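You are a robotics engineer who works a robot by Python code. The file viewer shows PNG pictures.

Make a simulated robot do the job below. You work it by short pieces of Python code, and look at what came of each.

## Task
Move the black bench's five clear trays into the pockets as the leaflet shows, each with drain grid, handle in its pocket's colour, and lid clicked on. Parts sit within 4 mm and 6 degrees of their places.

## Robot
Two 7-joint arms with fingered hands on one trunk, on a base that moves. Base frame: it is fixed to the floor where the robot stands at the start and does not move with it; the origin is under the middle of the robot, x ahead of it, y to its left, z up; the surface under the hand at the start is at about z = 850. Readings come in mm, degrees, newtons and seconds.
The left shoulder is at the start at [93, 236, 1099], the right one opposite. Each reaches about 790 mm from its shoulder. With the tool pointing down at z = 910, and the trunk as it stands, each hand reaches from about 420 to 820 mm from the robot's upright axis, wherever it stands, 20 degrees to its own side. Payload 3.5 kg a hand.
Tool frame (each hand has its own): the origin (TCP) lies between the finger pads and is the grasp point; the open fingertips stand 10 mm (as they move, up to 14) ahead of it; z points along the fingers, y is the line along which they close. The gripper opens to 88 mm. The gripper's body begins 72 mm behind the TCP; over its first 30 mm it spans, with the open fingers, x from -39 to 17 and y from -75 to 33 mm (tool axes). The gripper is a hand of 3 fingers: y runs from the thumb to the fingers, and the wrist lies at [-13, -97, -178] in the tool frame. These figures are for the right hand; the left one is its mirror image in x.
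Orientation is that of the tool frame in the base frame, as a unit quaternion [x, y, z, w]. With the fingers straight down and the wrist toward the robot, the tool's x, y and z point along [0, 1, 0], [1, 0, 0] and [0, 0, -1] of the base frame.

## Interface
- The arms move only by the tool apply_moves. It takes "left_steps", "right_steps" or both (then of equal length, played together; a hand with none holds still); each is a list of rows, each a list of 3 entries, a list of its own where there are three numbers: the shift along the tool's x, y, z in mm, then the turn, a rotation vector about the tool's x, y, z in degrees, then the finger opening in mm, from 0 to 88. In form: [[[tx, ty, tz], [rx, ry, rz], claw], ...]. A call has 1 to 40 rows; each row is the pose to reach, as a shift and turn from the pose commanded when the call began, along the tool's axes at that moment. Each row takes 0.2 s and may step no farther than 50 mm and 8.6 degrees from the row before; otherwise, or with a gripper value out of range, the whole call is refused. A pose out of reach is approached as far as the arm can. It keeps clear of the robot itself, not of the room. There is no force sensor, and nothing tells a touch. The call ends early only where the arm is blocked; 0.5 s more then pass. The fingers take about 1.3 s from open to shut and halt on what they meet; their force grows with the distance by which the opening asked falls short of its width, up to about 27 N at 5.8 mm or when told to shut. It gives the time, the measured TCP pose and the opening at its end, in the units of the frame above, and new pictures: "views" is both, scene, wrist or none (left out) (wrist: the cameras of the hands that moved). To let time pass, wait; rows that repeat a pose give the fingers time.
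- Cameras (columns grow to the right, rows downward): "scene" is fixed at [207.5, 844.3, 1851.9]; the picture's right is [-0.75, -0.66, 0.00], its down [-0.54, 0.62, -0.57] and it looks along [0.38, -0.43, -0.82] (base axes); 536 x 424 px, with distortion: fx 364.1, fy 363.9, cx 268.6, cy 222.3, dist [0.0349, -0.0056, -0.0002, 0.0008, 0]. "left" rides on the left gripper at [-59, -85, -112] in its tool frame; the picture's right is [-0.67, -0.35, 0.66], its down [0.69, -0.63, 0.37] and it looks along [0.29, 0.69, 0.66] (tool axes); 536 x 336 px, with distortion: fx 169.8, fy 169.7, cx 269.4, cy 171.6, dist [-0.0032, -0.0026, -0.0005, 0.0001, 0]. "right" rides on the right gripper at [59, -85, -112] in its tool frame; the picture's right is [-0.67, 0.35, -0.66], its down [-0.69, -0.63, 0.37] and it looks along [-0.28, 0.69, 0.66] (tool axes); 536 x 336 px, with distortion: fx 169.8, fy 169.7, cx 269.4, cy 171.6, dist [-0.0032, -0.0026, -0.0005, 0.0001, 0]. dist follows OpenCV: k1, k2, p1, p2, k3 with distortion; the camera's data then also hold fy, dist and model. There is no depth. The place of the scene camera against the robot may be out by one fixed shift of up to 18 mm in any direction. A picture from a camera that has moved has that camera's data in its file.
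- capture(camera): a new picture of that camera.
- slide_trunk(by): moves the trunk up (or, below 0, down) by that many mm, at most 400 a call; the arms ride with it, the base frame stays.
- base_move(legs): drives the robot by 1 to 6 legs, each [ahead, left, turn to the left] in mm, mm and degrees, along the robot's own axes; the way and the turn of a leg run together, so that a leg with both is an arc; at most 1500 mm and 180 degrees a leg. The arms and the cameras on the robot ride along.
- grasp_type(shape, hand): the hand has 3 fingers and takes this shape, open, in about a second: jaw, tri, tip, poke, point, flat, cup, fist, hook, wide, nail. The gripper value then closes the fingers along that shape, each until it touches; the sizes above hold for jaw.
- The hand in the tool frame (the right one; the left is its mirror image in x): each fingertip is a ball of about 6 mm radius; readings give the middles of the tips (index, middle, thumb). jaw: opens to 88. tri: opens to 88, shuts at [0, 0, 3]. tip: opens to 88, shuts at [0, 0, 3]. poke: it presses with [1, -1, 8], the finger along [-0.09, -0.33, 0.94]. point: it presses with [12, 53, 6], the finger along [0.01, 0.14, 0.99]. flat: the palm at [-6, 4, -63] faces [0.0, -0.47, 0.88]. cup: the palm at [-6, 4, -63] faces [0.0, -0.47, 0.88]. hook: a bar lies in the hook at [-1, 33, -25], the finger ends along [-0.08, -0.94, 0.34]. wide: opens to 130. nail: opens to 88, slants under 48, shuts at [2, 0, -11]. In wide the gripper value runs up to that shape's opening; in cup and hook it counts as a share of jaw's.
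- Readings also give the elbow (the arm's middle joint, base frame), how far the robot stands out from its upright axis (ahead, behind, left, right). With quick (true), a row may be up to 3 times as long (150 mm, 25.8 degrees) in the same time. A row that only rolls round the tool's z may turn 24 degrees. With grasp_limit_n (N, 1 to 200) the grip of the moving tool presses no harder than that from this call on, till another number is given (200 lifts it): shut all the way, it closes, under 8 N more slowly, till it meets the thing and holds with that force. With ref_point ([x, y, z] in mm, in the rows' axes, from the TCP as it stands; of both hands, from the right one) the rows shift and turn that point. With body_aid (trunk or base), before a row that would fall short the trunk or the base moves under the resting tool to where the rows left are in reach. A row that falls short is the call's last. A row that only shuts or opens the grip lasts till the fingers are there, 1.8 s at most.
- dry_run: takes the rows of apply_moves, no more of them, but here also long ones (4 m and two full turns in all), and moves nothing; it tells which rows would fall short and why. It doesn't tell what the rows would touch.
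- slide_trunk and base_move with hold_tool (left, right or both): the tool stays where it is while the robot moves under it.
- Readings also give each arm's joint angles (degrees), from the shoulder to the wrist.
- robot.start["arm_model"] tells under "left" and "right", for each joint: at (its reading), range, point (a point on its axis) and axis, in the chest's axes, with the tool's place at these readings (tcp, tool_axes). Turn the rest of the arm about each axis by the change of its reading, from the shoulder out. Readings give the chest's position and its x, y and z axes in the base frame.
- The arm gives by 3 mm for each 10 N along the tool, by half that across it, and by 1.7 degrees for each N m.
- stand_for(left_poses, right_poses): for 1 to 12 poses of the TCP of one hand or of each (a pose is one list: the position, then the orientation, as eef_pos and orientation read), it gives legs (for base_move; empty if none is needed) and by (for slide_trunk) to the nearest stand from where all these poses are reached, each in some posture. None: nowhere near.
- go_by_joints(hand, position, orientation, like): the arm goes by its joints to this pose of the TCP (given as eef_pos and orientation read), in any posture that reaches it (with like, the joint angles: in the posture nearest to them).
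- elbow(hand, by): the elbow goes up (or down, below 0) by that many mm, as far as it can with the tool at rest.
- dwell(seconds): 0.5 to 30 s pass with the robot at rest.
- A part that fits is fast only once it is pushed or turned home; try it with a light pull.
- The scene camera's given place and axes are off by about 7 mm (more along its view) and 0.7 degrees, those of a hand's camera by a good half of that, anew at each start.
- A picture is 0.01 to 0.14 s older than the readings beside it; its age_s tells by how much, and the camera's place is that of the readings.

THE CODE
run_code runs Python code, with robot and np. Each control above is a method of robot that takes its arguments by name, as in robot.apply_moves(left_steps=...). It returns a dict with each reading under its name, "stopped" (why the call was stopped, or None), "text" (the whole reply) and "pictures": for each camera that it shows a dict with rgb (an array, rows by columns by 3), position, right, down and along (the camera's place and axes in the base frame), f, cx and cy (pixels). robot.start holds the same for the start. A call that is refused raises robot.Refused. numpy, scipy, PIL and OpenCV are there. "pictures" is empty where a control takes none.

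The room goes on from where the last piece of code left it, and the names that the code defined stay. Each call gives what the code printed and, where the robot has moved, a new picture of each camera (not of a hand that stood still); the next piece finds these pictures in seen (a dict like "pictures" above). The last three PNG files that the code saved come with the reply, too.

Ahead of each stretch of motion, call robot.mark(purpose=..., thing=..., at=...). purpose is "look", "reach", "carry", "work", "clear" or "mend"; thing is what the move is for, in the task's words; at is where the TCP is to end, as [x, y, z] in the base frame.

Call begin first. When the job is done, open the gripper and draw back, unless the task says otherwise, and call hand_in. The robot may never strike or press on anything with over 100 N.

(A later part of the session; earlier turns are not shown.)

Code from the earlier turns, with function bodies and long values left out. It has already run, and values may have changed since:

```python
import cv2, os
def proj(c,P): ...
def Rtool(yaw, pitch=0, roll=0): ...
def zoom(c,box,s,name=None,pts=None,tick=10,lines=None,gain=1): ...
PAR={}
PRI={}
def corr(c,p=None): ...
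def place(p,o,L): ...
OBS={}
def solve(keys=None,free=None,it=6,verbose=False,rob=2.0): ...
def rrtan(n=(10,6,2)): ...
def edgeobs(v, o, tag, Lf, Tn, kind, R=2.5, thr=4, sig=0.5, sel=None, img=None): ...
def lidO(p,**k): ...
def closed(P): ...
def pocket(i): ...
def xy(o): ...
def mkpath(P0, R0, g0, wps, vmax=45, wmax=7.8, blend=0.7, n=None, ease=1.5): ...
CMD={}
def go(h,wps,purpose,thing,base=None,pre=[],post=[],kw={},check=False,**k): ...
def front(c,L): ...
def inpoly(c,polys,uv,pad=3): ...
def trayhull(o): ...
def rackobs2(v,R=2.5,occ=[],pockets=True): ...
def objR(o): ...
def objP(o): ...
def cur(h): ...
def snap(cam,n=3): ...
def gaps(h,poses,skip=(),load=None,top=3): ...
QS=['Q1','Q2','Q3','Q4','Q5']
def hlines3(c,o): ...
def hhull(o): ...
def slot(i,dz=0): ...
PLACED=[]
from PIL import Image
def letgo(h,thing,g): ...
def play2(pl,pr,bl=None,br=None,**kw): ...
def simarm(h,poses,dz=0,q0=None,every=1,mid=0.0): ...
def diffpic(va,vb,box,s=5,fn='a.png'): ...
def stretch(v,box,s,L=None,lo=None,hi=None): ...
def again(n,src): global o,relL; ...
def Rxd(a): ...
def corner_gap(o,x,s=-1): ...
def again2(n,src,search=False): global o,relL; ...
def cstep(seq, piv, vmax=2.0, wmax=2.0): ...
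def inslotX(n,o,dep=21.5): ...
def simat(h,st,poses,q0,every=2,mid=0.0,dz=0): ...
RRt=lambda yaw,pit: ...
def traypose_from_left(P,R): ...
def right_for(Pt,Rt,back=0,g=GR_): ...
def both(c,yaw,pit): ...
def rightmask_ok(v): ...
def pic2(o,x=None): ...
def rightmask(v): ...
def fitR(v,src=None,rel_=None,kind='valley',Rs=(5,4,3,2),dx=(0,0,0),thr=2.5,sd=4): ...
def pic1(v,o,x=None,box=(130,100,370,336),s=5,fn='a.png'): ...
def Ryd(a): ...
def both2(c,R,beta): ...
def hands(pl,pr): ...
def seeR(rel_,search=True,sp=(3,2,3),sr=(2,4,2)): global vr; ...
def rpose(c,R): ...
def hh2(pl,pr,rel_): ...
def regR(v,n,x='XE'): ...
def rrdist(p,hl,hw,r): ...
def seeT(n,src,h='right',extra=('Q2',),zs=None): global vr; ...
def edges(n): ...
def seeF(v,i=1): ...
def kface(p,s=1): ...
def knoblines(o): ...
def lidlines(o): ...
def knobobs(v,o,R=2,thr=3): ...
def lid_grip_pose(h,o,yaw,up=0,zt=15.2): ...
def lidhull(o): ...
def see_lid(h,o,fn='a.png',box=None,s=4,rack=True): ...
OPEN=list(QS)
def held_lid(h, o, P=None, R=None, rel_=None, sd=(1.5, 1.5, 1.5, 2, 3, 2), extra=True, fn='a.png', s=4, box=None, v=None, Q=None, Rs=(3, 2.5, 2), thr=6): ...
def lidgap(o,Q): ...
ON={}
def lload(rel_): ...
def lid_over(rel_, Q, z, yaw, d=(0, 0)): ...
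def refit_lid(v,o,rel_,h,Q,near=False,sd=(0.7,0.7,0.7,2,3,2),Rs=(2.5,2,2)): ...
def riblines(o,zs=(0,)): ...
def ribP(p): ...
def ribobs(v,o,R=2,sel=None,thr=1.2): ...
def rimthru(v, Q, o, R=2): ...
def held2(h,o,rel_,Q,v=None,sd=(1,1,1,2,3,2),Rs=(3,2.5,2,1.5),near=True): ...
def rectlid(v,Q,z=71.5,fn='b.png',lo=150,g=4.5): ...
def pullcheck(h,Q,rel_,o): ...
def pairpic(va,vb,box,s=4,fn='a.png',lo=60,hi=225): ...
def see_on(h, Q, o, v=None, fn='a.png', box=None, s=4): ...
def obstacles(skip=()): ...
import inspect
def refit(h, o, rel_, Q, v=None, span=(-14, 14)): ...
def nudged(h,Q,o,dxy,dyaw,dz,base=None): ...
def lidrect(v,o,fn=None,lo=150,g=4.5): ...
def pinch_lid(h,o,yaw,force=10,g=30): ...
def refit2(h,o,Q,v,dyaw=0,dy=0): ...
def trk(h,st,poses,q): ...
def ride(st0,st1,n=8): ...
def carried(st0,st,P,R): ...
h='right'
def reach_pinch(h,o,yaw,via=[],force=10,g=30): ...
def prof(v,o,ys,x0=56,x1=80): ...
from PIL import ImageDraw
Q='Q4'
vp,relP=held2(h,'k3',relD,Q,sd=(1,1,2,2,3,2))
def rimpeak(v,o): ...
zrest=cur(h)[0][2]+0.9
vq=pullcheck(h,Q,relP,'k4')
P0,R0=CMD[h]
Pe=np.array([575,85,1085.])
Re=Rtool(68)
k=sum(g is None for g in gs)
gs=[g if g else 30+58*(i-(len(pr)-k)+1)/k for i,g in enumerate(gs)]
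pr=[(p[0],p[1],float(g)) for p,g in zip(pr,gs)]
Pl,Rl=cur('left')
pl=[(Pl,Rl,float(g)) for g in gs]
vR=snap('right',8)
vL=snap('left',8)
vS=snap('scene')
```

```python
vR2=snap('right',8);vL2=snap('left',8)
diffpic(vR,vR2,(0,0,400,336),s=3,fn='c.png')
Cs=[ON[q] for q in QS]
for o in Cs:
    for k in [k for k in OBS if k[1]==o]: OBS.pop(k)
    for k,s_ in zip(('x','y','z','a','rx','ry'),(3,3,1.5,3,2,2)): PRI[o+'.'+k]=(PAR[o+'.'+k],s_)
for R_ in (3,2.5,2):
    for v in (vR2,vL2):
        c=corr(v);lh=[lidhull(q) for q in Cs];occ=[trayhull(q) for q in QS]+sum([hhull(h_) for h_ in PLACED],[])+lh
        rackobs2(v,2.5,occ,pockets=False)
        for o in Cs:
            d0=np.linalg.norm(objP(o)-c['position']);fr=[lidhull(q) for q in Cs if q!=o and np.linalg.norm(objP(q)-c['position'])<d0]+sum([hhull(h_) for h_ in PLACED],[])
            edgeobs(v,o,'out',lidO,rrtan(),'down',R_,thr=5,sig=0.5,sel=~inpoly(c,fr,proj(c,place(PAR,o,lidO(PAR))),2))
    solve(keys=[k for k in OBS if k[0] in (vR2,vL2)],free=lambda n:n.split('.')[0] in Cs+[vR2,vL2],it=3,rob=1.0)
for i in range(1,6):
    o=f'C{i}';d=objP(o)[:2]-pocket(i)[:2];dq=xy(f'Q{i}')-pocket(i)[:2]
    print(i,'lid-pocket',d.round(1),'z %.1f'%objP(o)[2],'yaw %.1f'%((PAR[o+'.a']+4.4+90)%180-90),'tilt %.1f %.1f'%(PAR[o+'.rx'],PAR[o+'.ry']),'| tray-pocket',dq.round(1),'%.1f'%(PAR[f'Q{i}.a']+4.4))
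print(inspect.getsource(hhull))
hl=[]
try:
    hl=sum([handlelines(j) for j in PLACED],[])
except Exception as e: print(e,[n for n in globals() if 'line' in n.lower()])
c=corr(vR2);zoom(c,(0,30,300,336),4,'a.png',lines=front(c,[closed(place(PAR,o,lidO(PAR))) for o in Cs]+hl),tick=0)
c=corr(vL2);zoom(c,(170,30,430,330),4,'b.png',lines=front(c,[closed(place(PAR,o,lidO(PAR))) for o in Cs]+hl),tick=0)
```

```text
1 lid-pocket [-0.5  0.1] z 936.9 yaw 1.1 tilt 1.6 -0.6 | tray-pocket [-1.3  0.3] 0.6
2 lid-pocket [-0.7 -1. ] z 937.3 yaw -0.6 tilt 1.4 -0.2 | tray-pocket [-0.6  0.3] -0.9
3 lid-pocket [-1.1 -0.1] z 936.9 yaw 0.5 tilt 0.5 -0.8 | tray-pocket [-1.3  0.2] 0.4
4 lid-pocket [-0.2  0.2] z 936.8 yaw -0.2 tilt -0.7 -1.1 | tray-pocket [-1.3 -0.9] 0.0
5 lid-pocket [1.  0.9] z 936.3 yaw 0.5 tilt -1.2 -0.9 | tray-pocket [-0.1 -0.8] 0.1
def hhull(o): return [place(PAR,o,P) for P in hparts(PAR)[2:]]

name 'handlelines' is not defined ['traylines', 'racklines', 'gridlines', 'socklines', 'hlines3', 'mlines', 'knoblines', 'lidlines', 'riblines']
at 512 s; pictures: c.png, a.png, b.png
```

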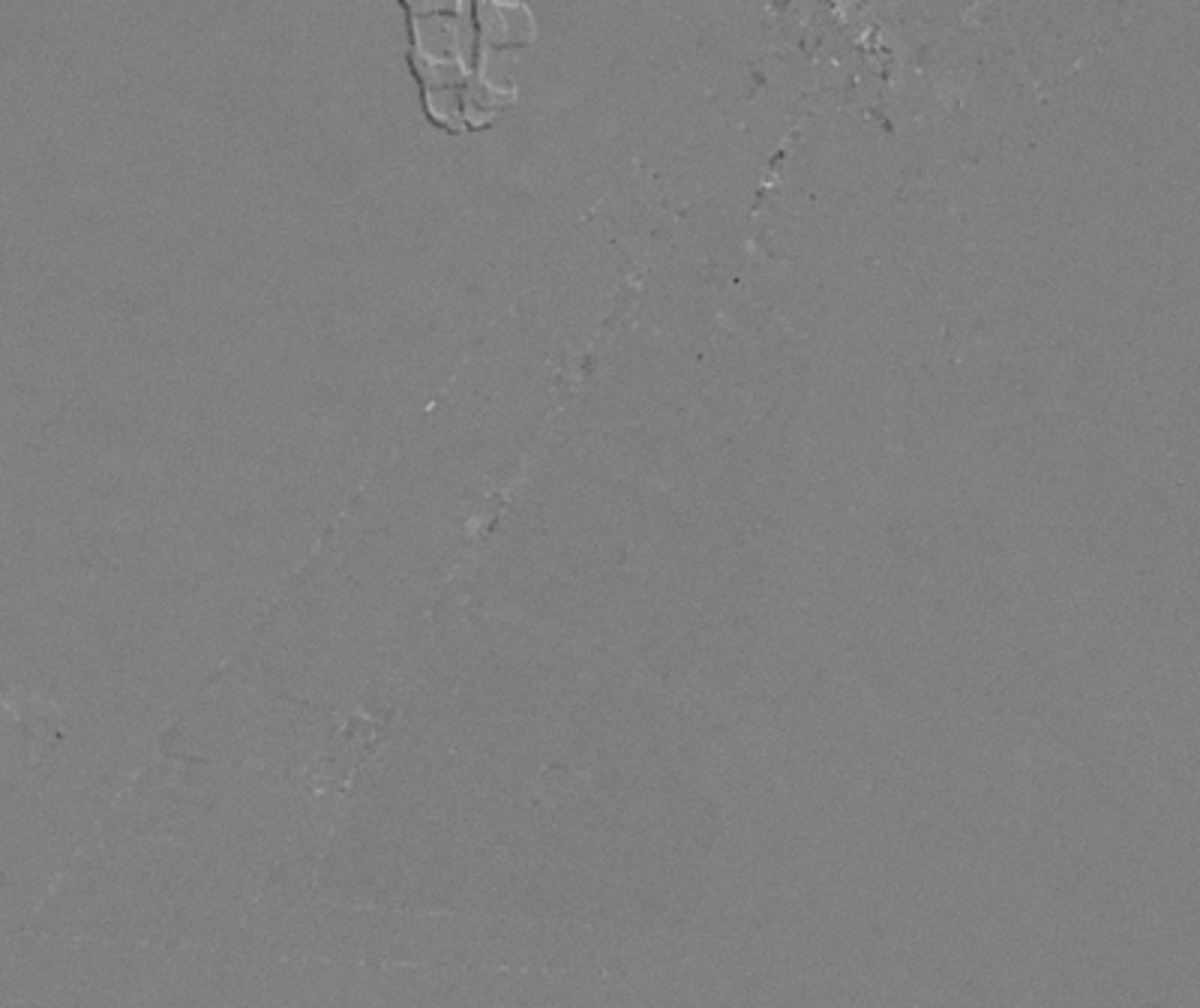

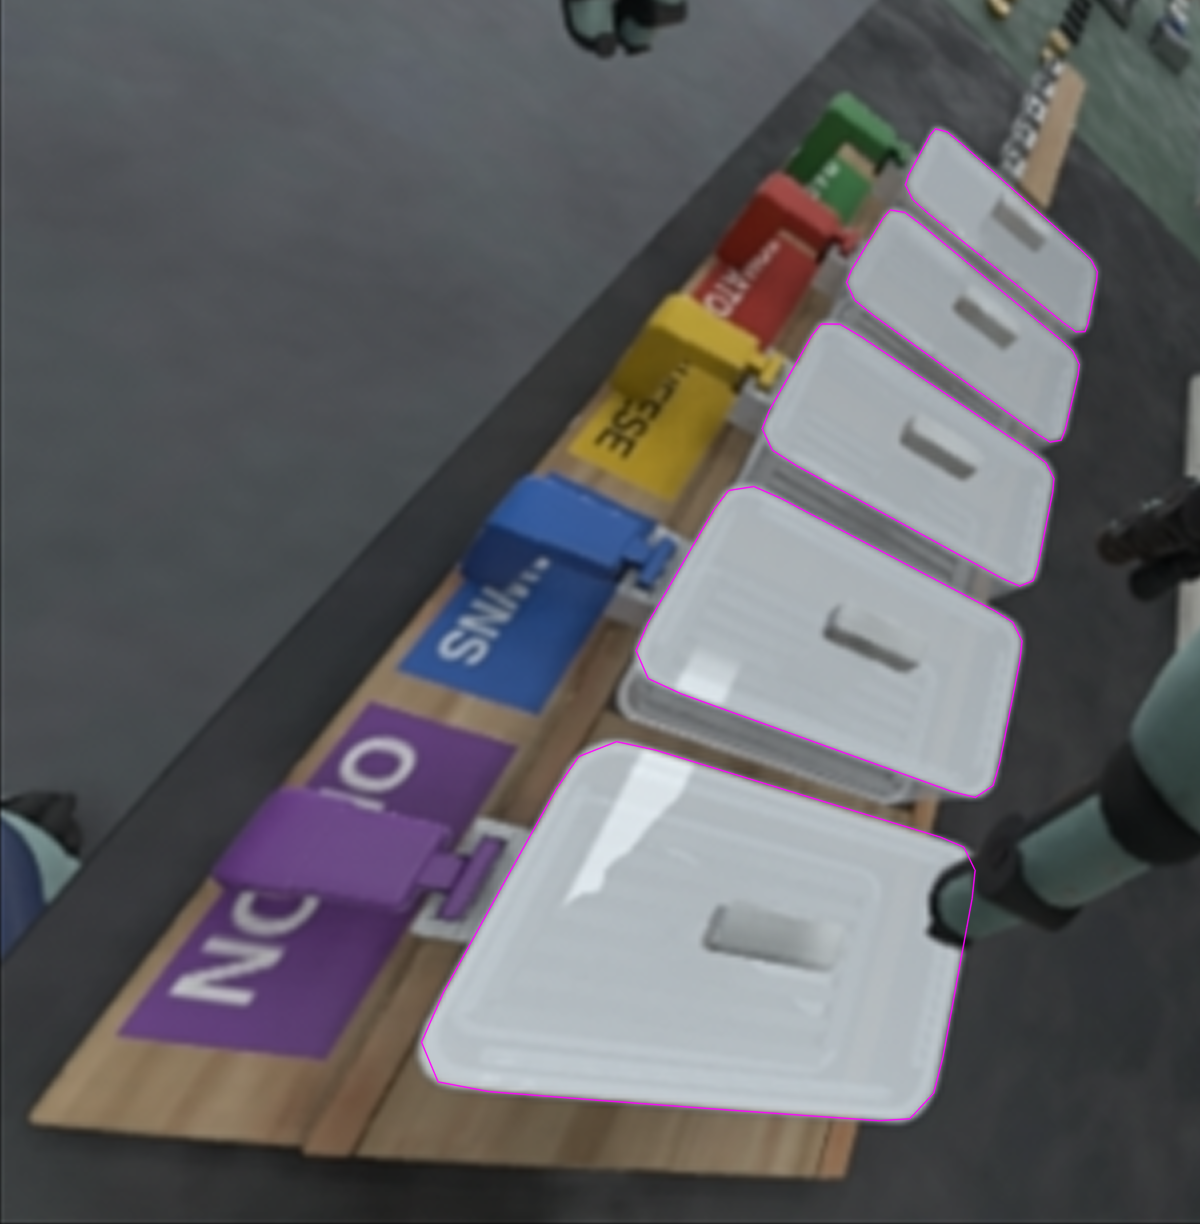

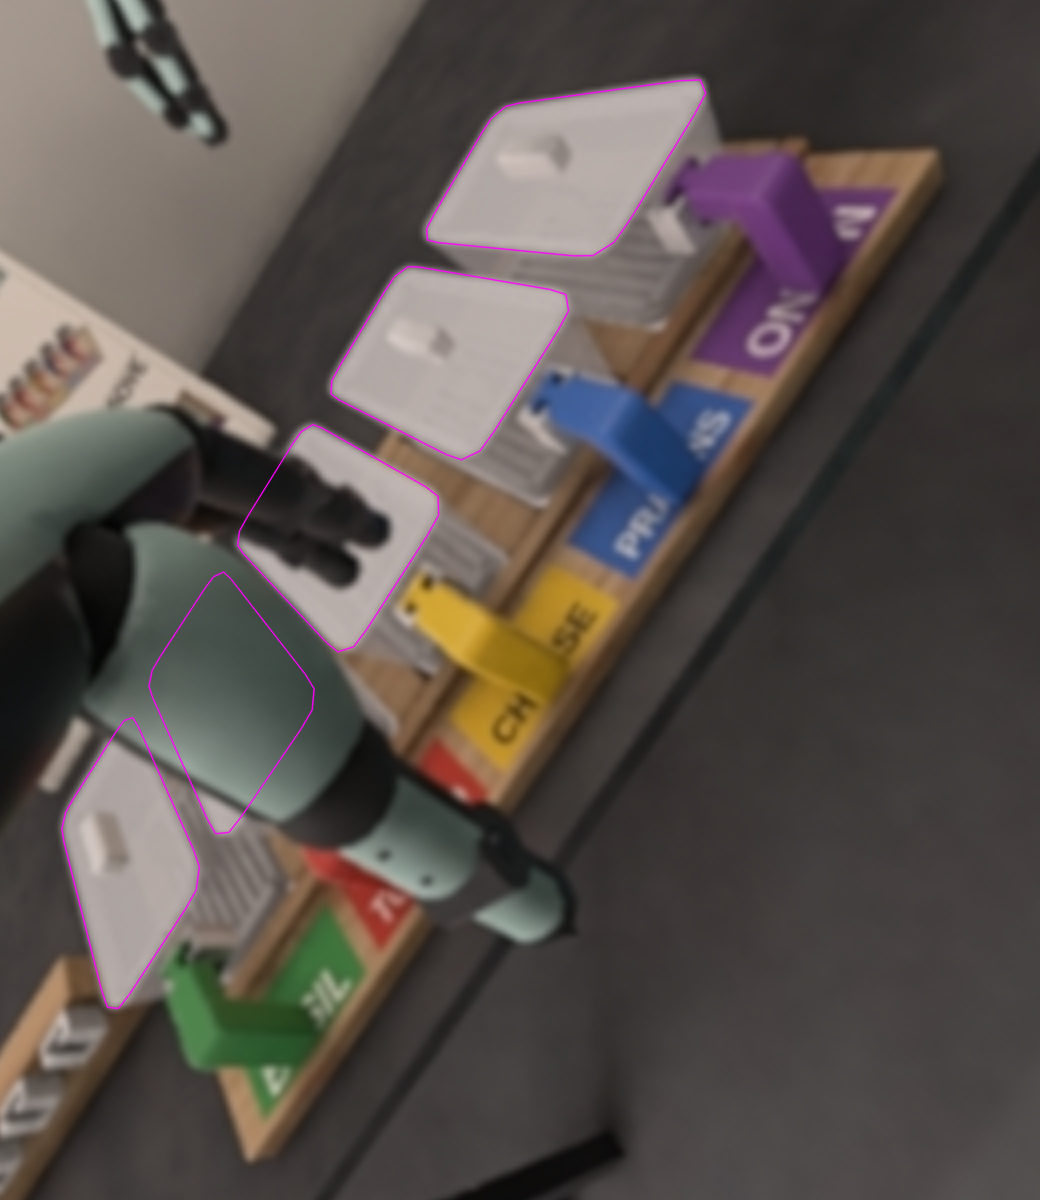

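```python
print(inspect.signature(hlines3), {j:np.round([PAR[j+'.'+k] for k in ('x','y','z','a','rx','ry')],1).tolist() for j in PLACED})
for i in range(1,6):
    j=f'J{i}';d=objR(f'Q{i}').T@(objP(j)-slot(i));print(j,d.round(1))
import itertools
def boxlines(P):
    from scipy.spatial import ConvexHull
    return P
ims=[]
for v,box in ((vR2,(40,40,240,280)),(vL2,(200,55,400,310))):
    c=corr(v);s=5;im=Image.fromarray(stretch(v,box,s,None,lo=10,hi=210));d=ImageDraw.Draw(im)
    for j in sorted(PLACED):
        for P in hhull(j):
            u=proj(c,P);hh=cv2.convexHull(np.float32(u))[:,0];hh=(hh-box[:2]+0.5)*s;d.line([tuple(map(float,p)) for p in np.vstack([hh,hh[:1]])],fill='white',width=1)
    im.save('a.png' if v==vR2 else 'b.png')
```

```text
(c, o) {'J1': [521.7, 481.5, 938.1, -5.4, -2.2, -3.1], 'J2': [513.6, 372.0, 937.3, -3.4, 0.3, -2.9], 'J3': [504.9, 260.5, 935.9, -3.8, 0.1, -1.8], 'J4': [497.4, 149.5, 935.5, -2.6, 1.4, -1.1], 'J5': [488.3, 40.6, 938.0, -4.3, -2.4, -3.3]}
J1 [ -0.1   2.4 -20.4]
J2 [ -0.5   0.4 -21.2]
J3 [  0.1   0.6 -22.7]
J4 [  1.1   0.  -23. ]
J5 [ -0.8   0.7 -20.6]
at 512 s; pictures: a.png, b.png
```

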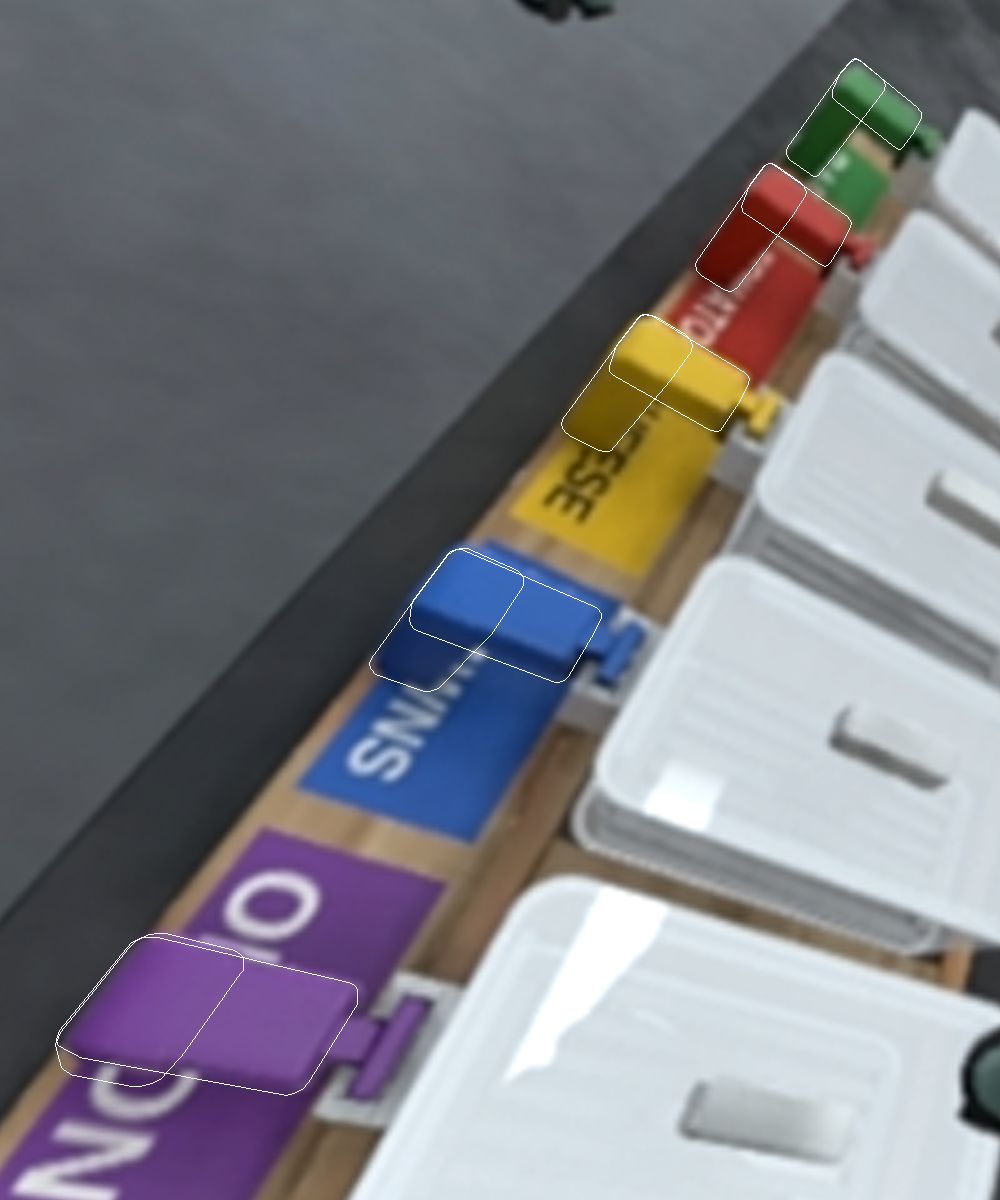

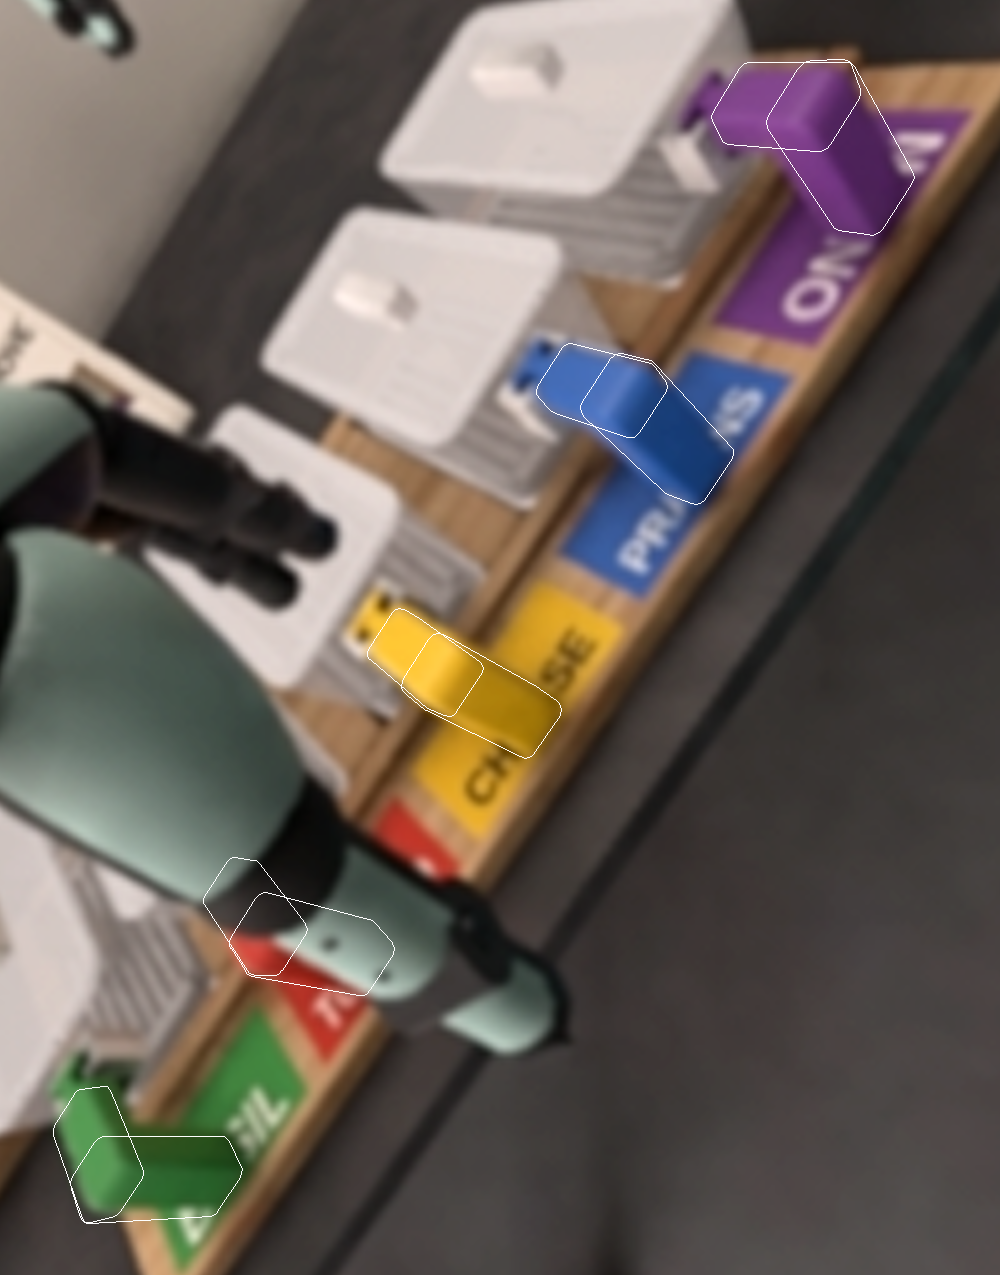

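Request:
hand_in()

```text
Handed in.
```

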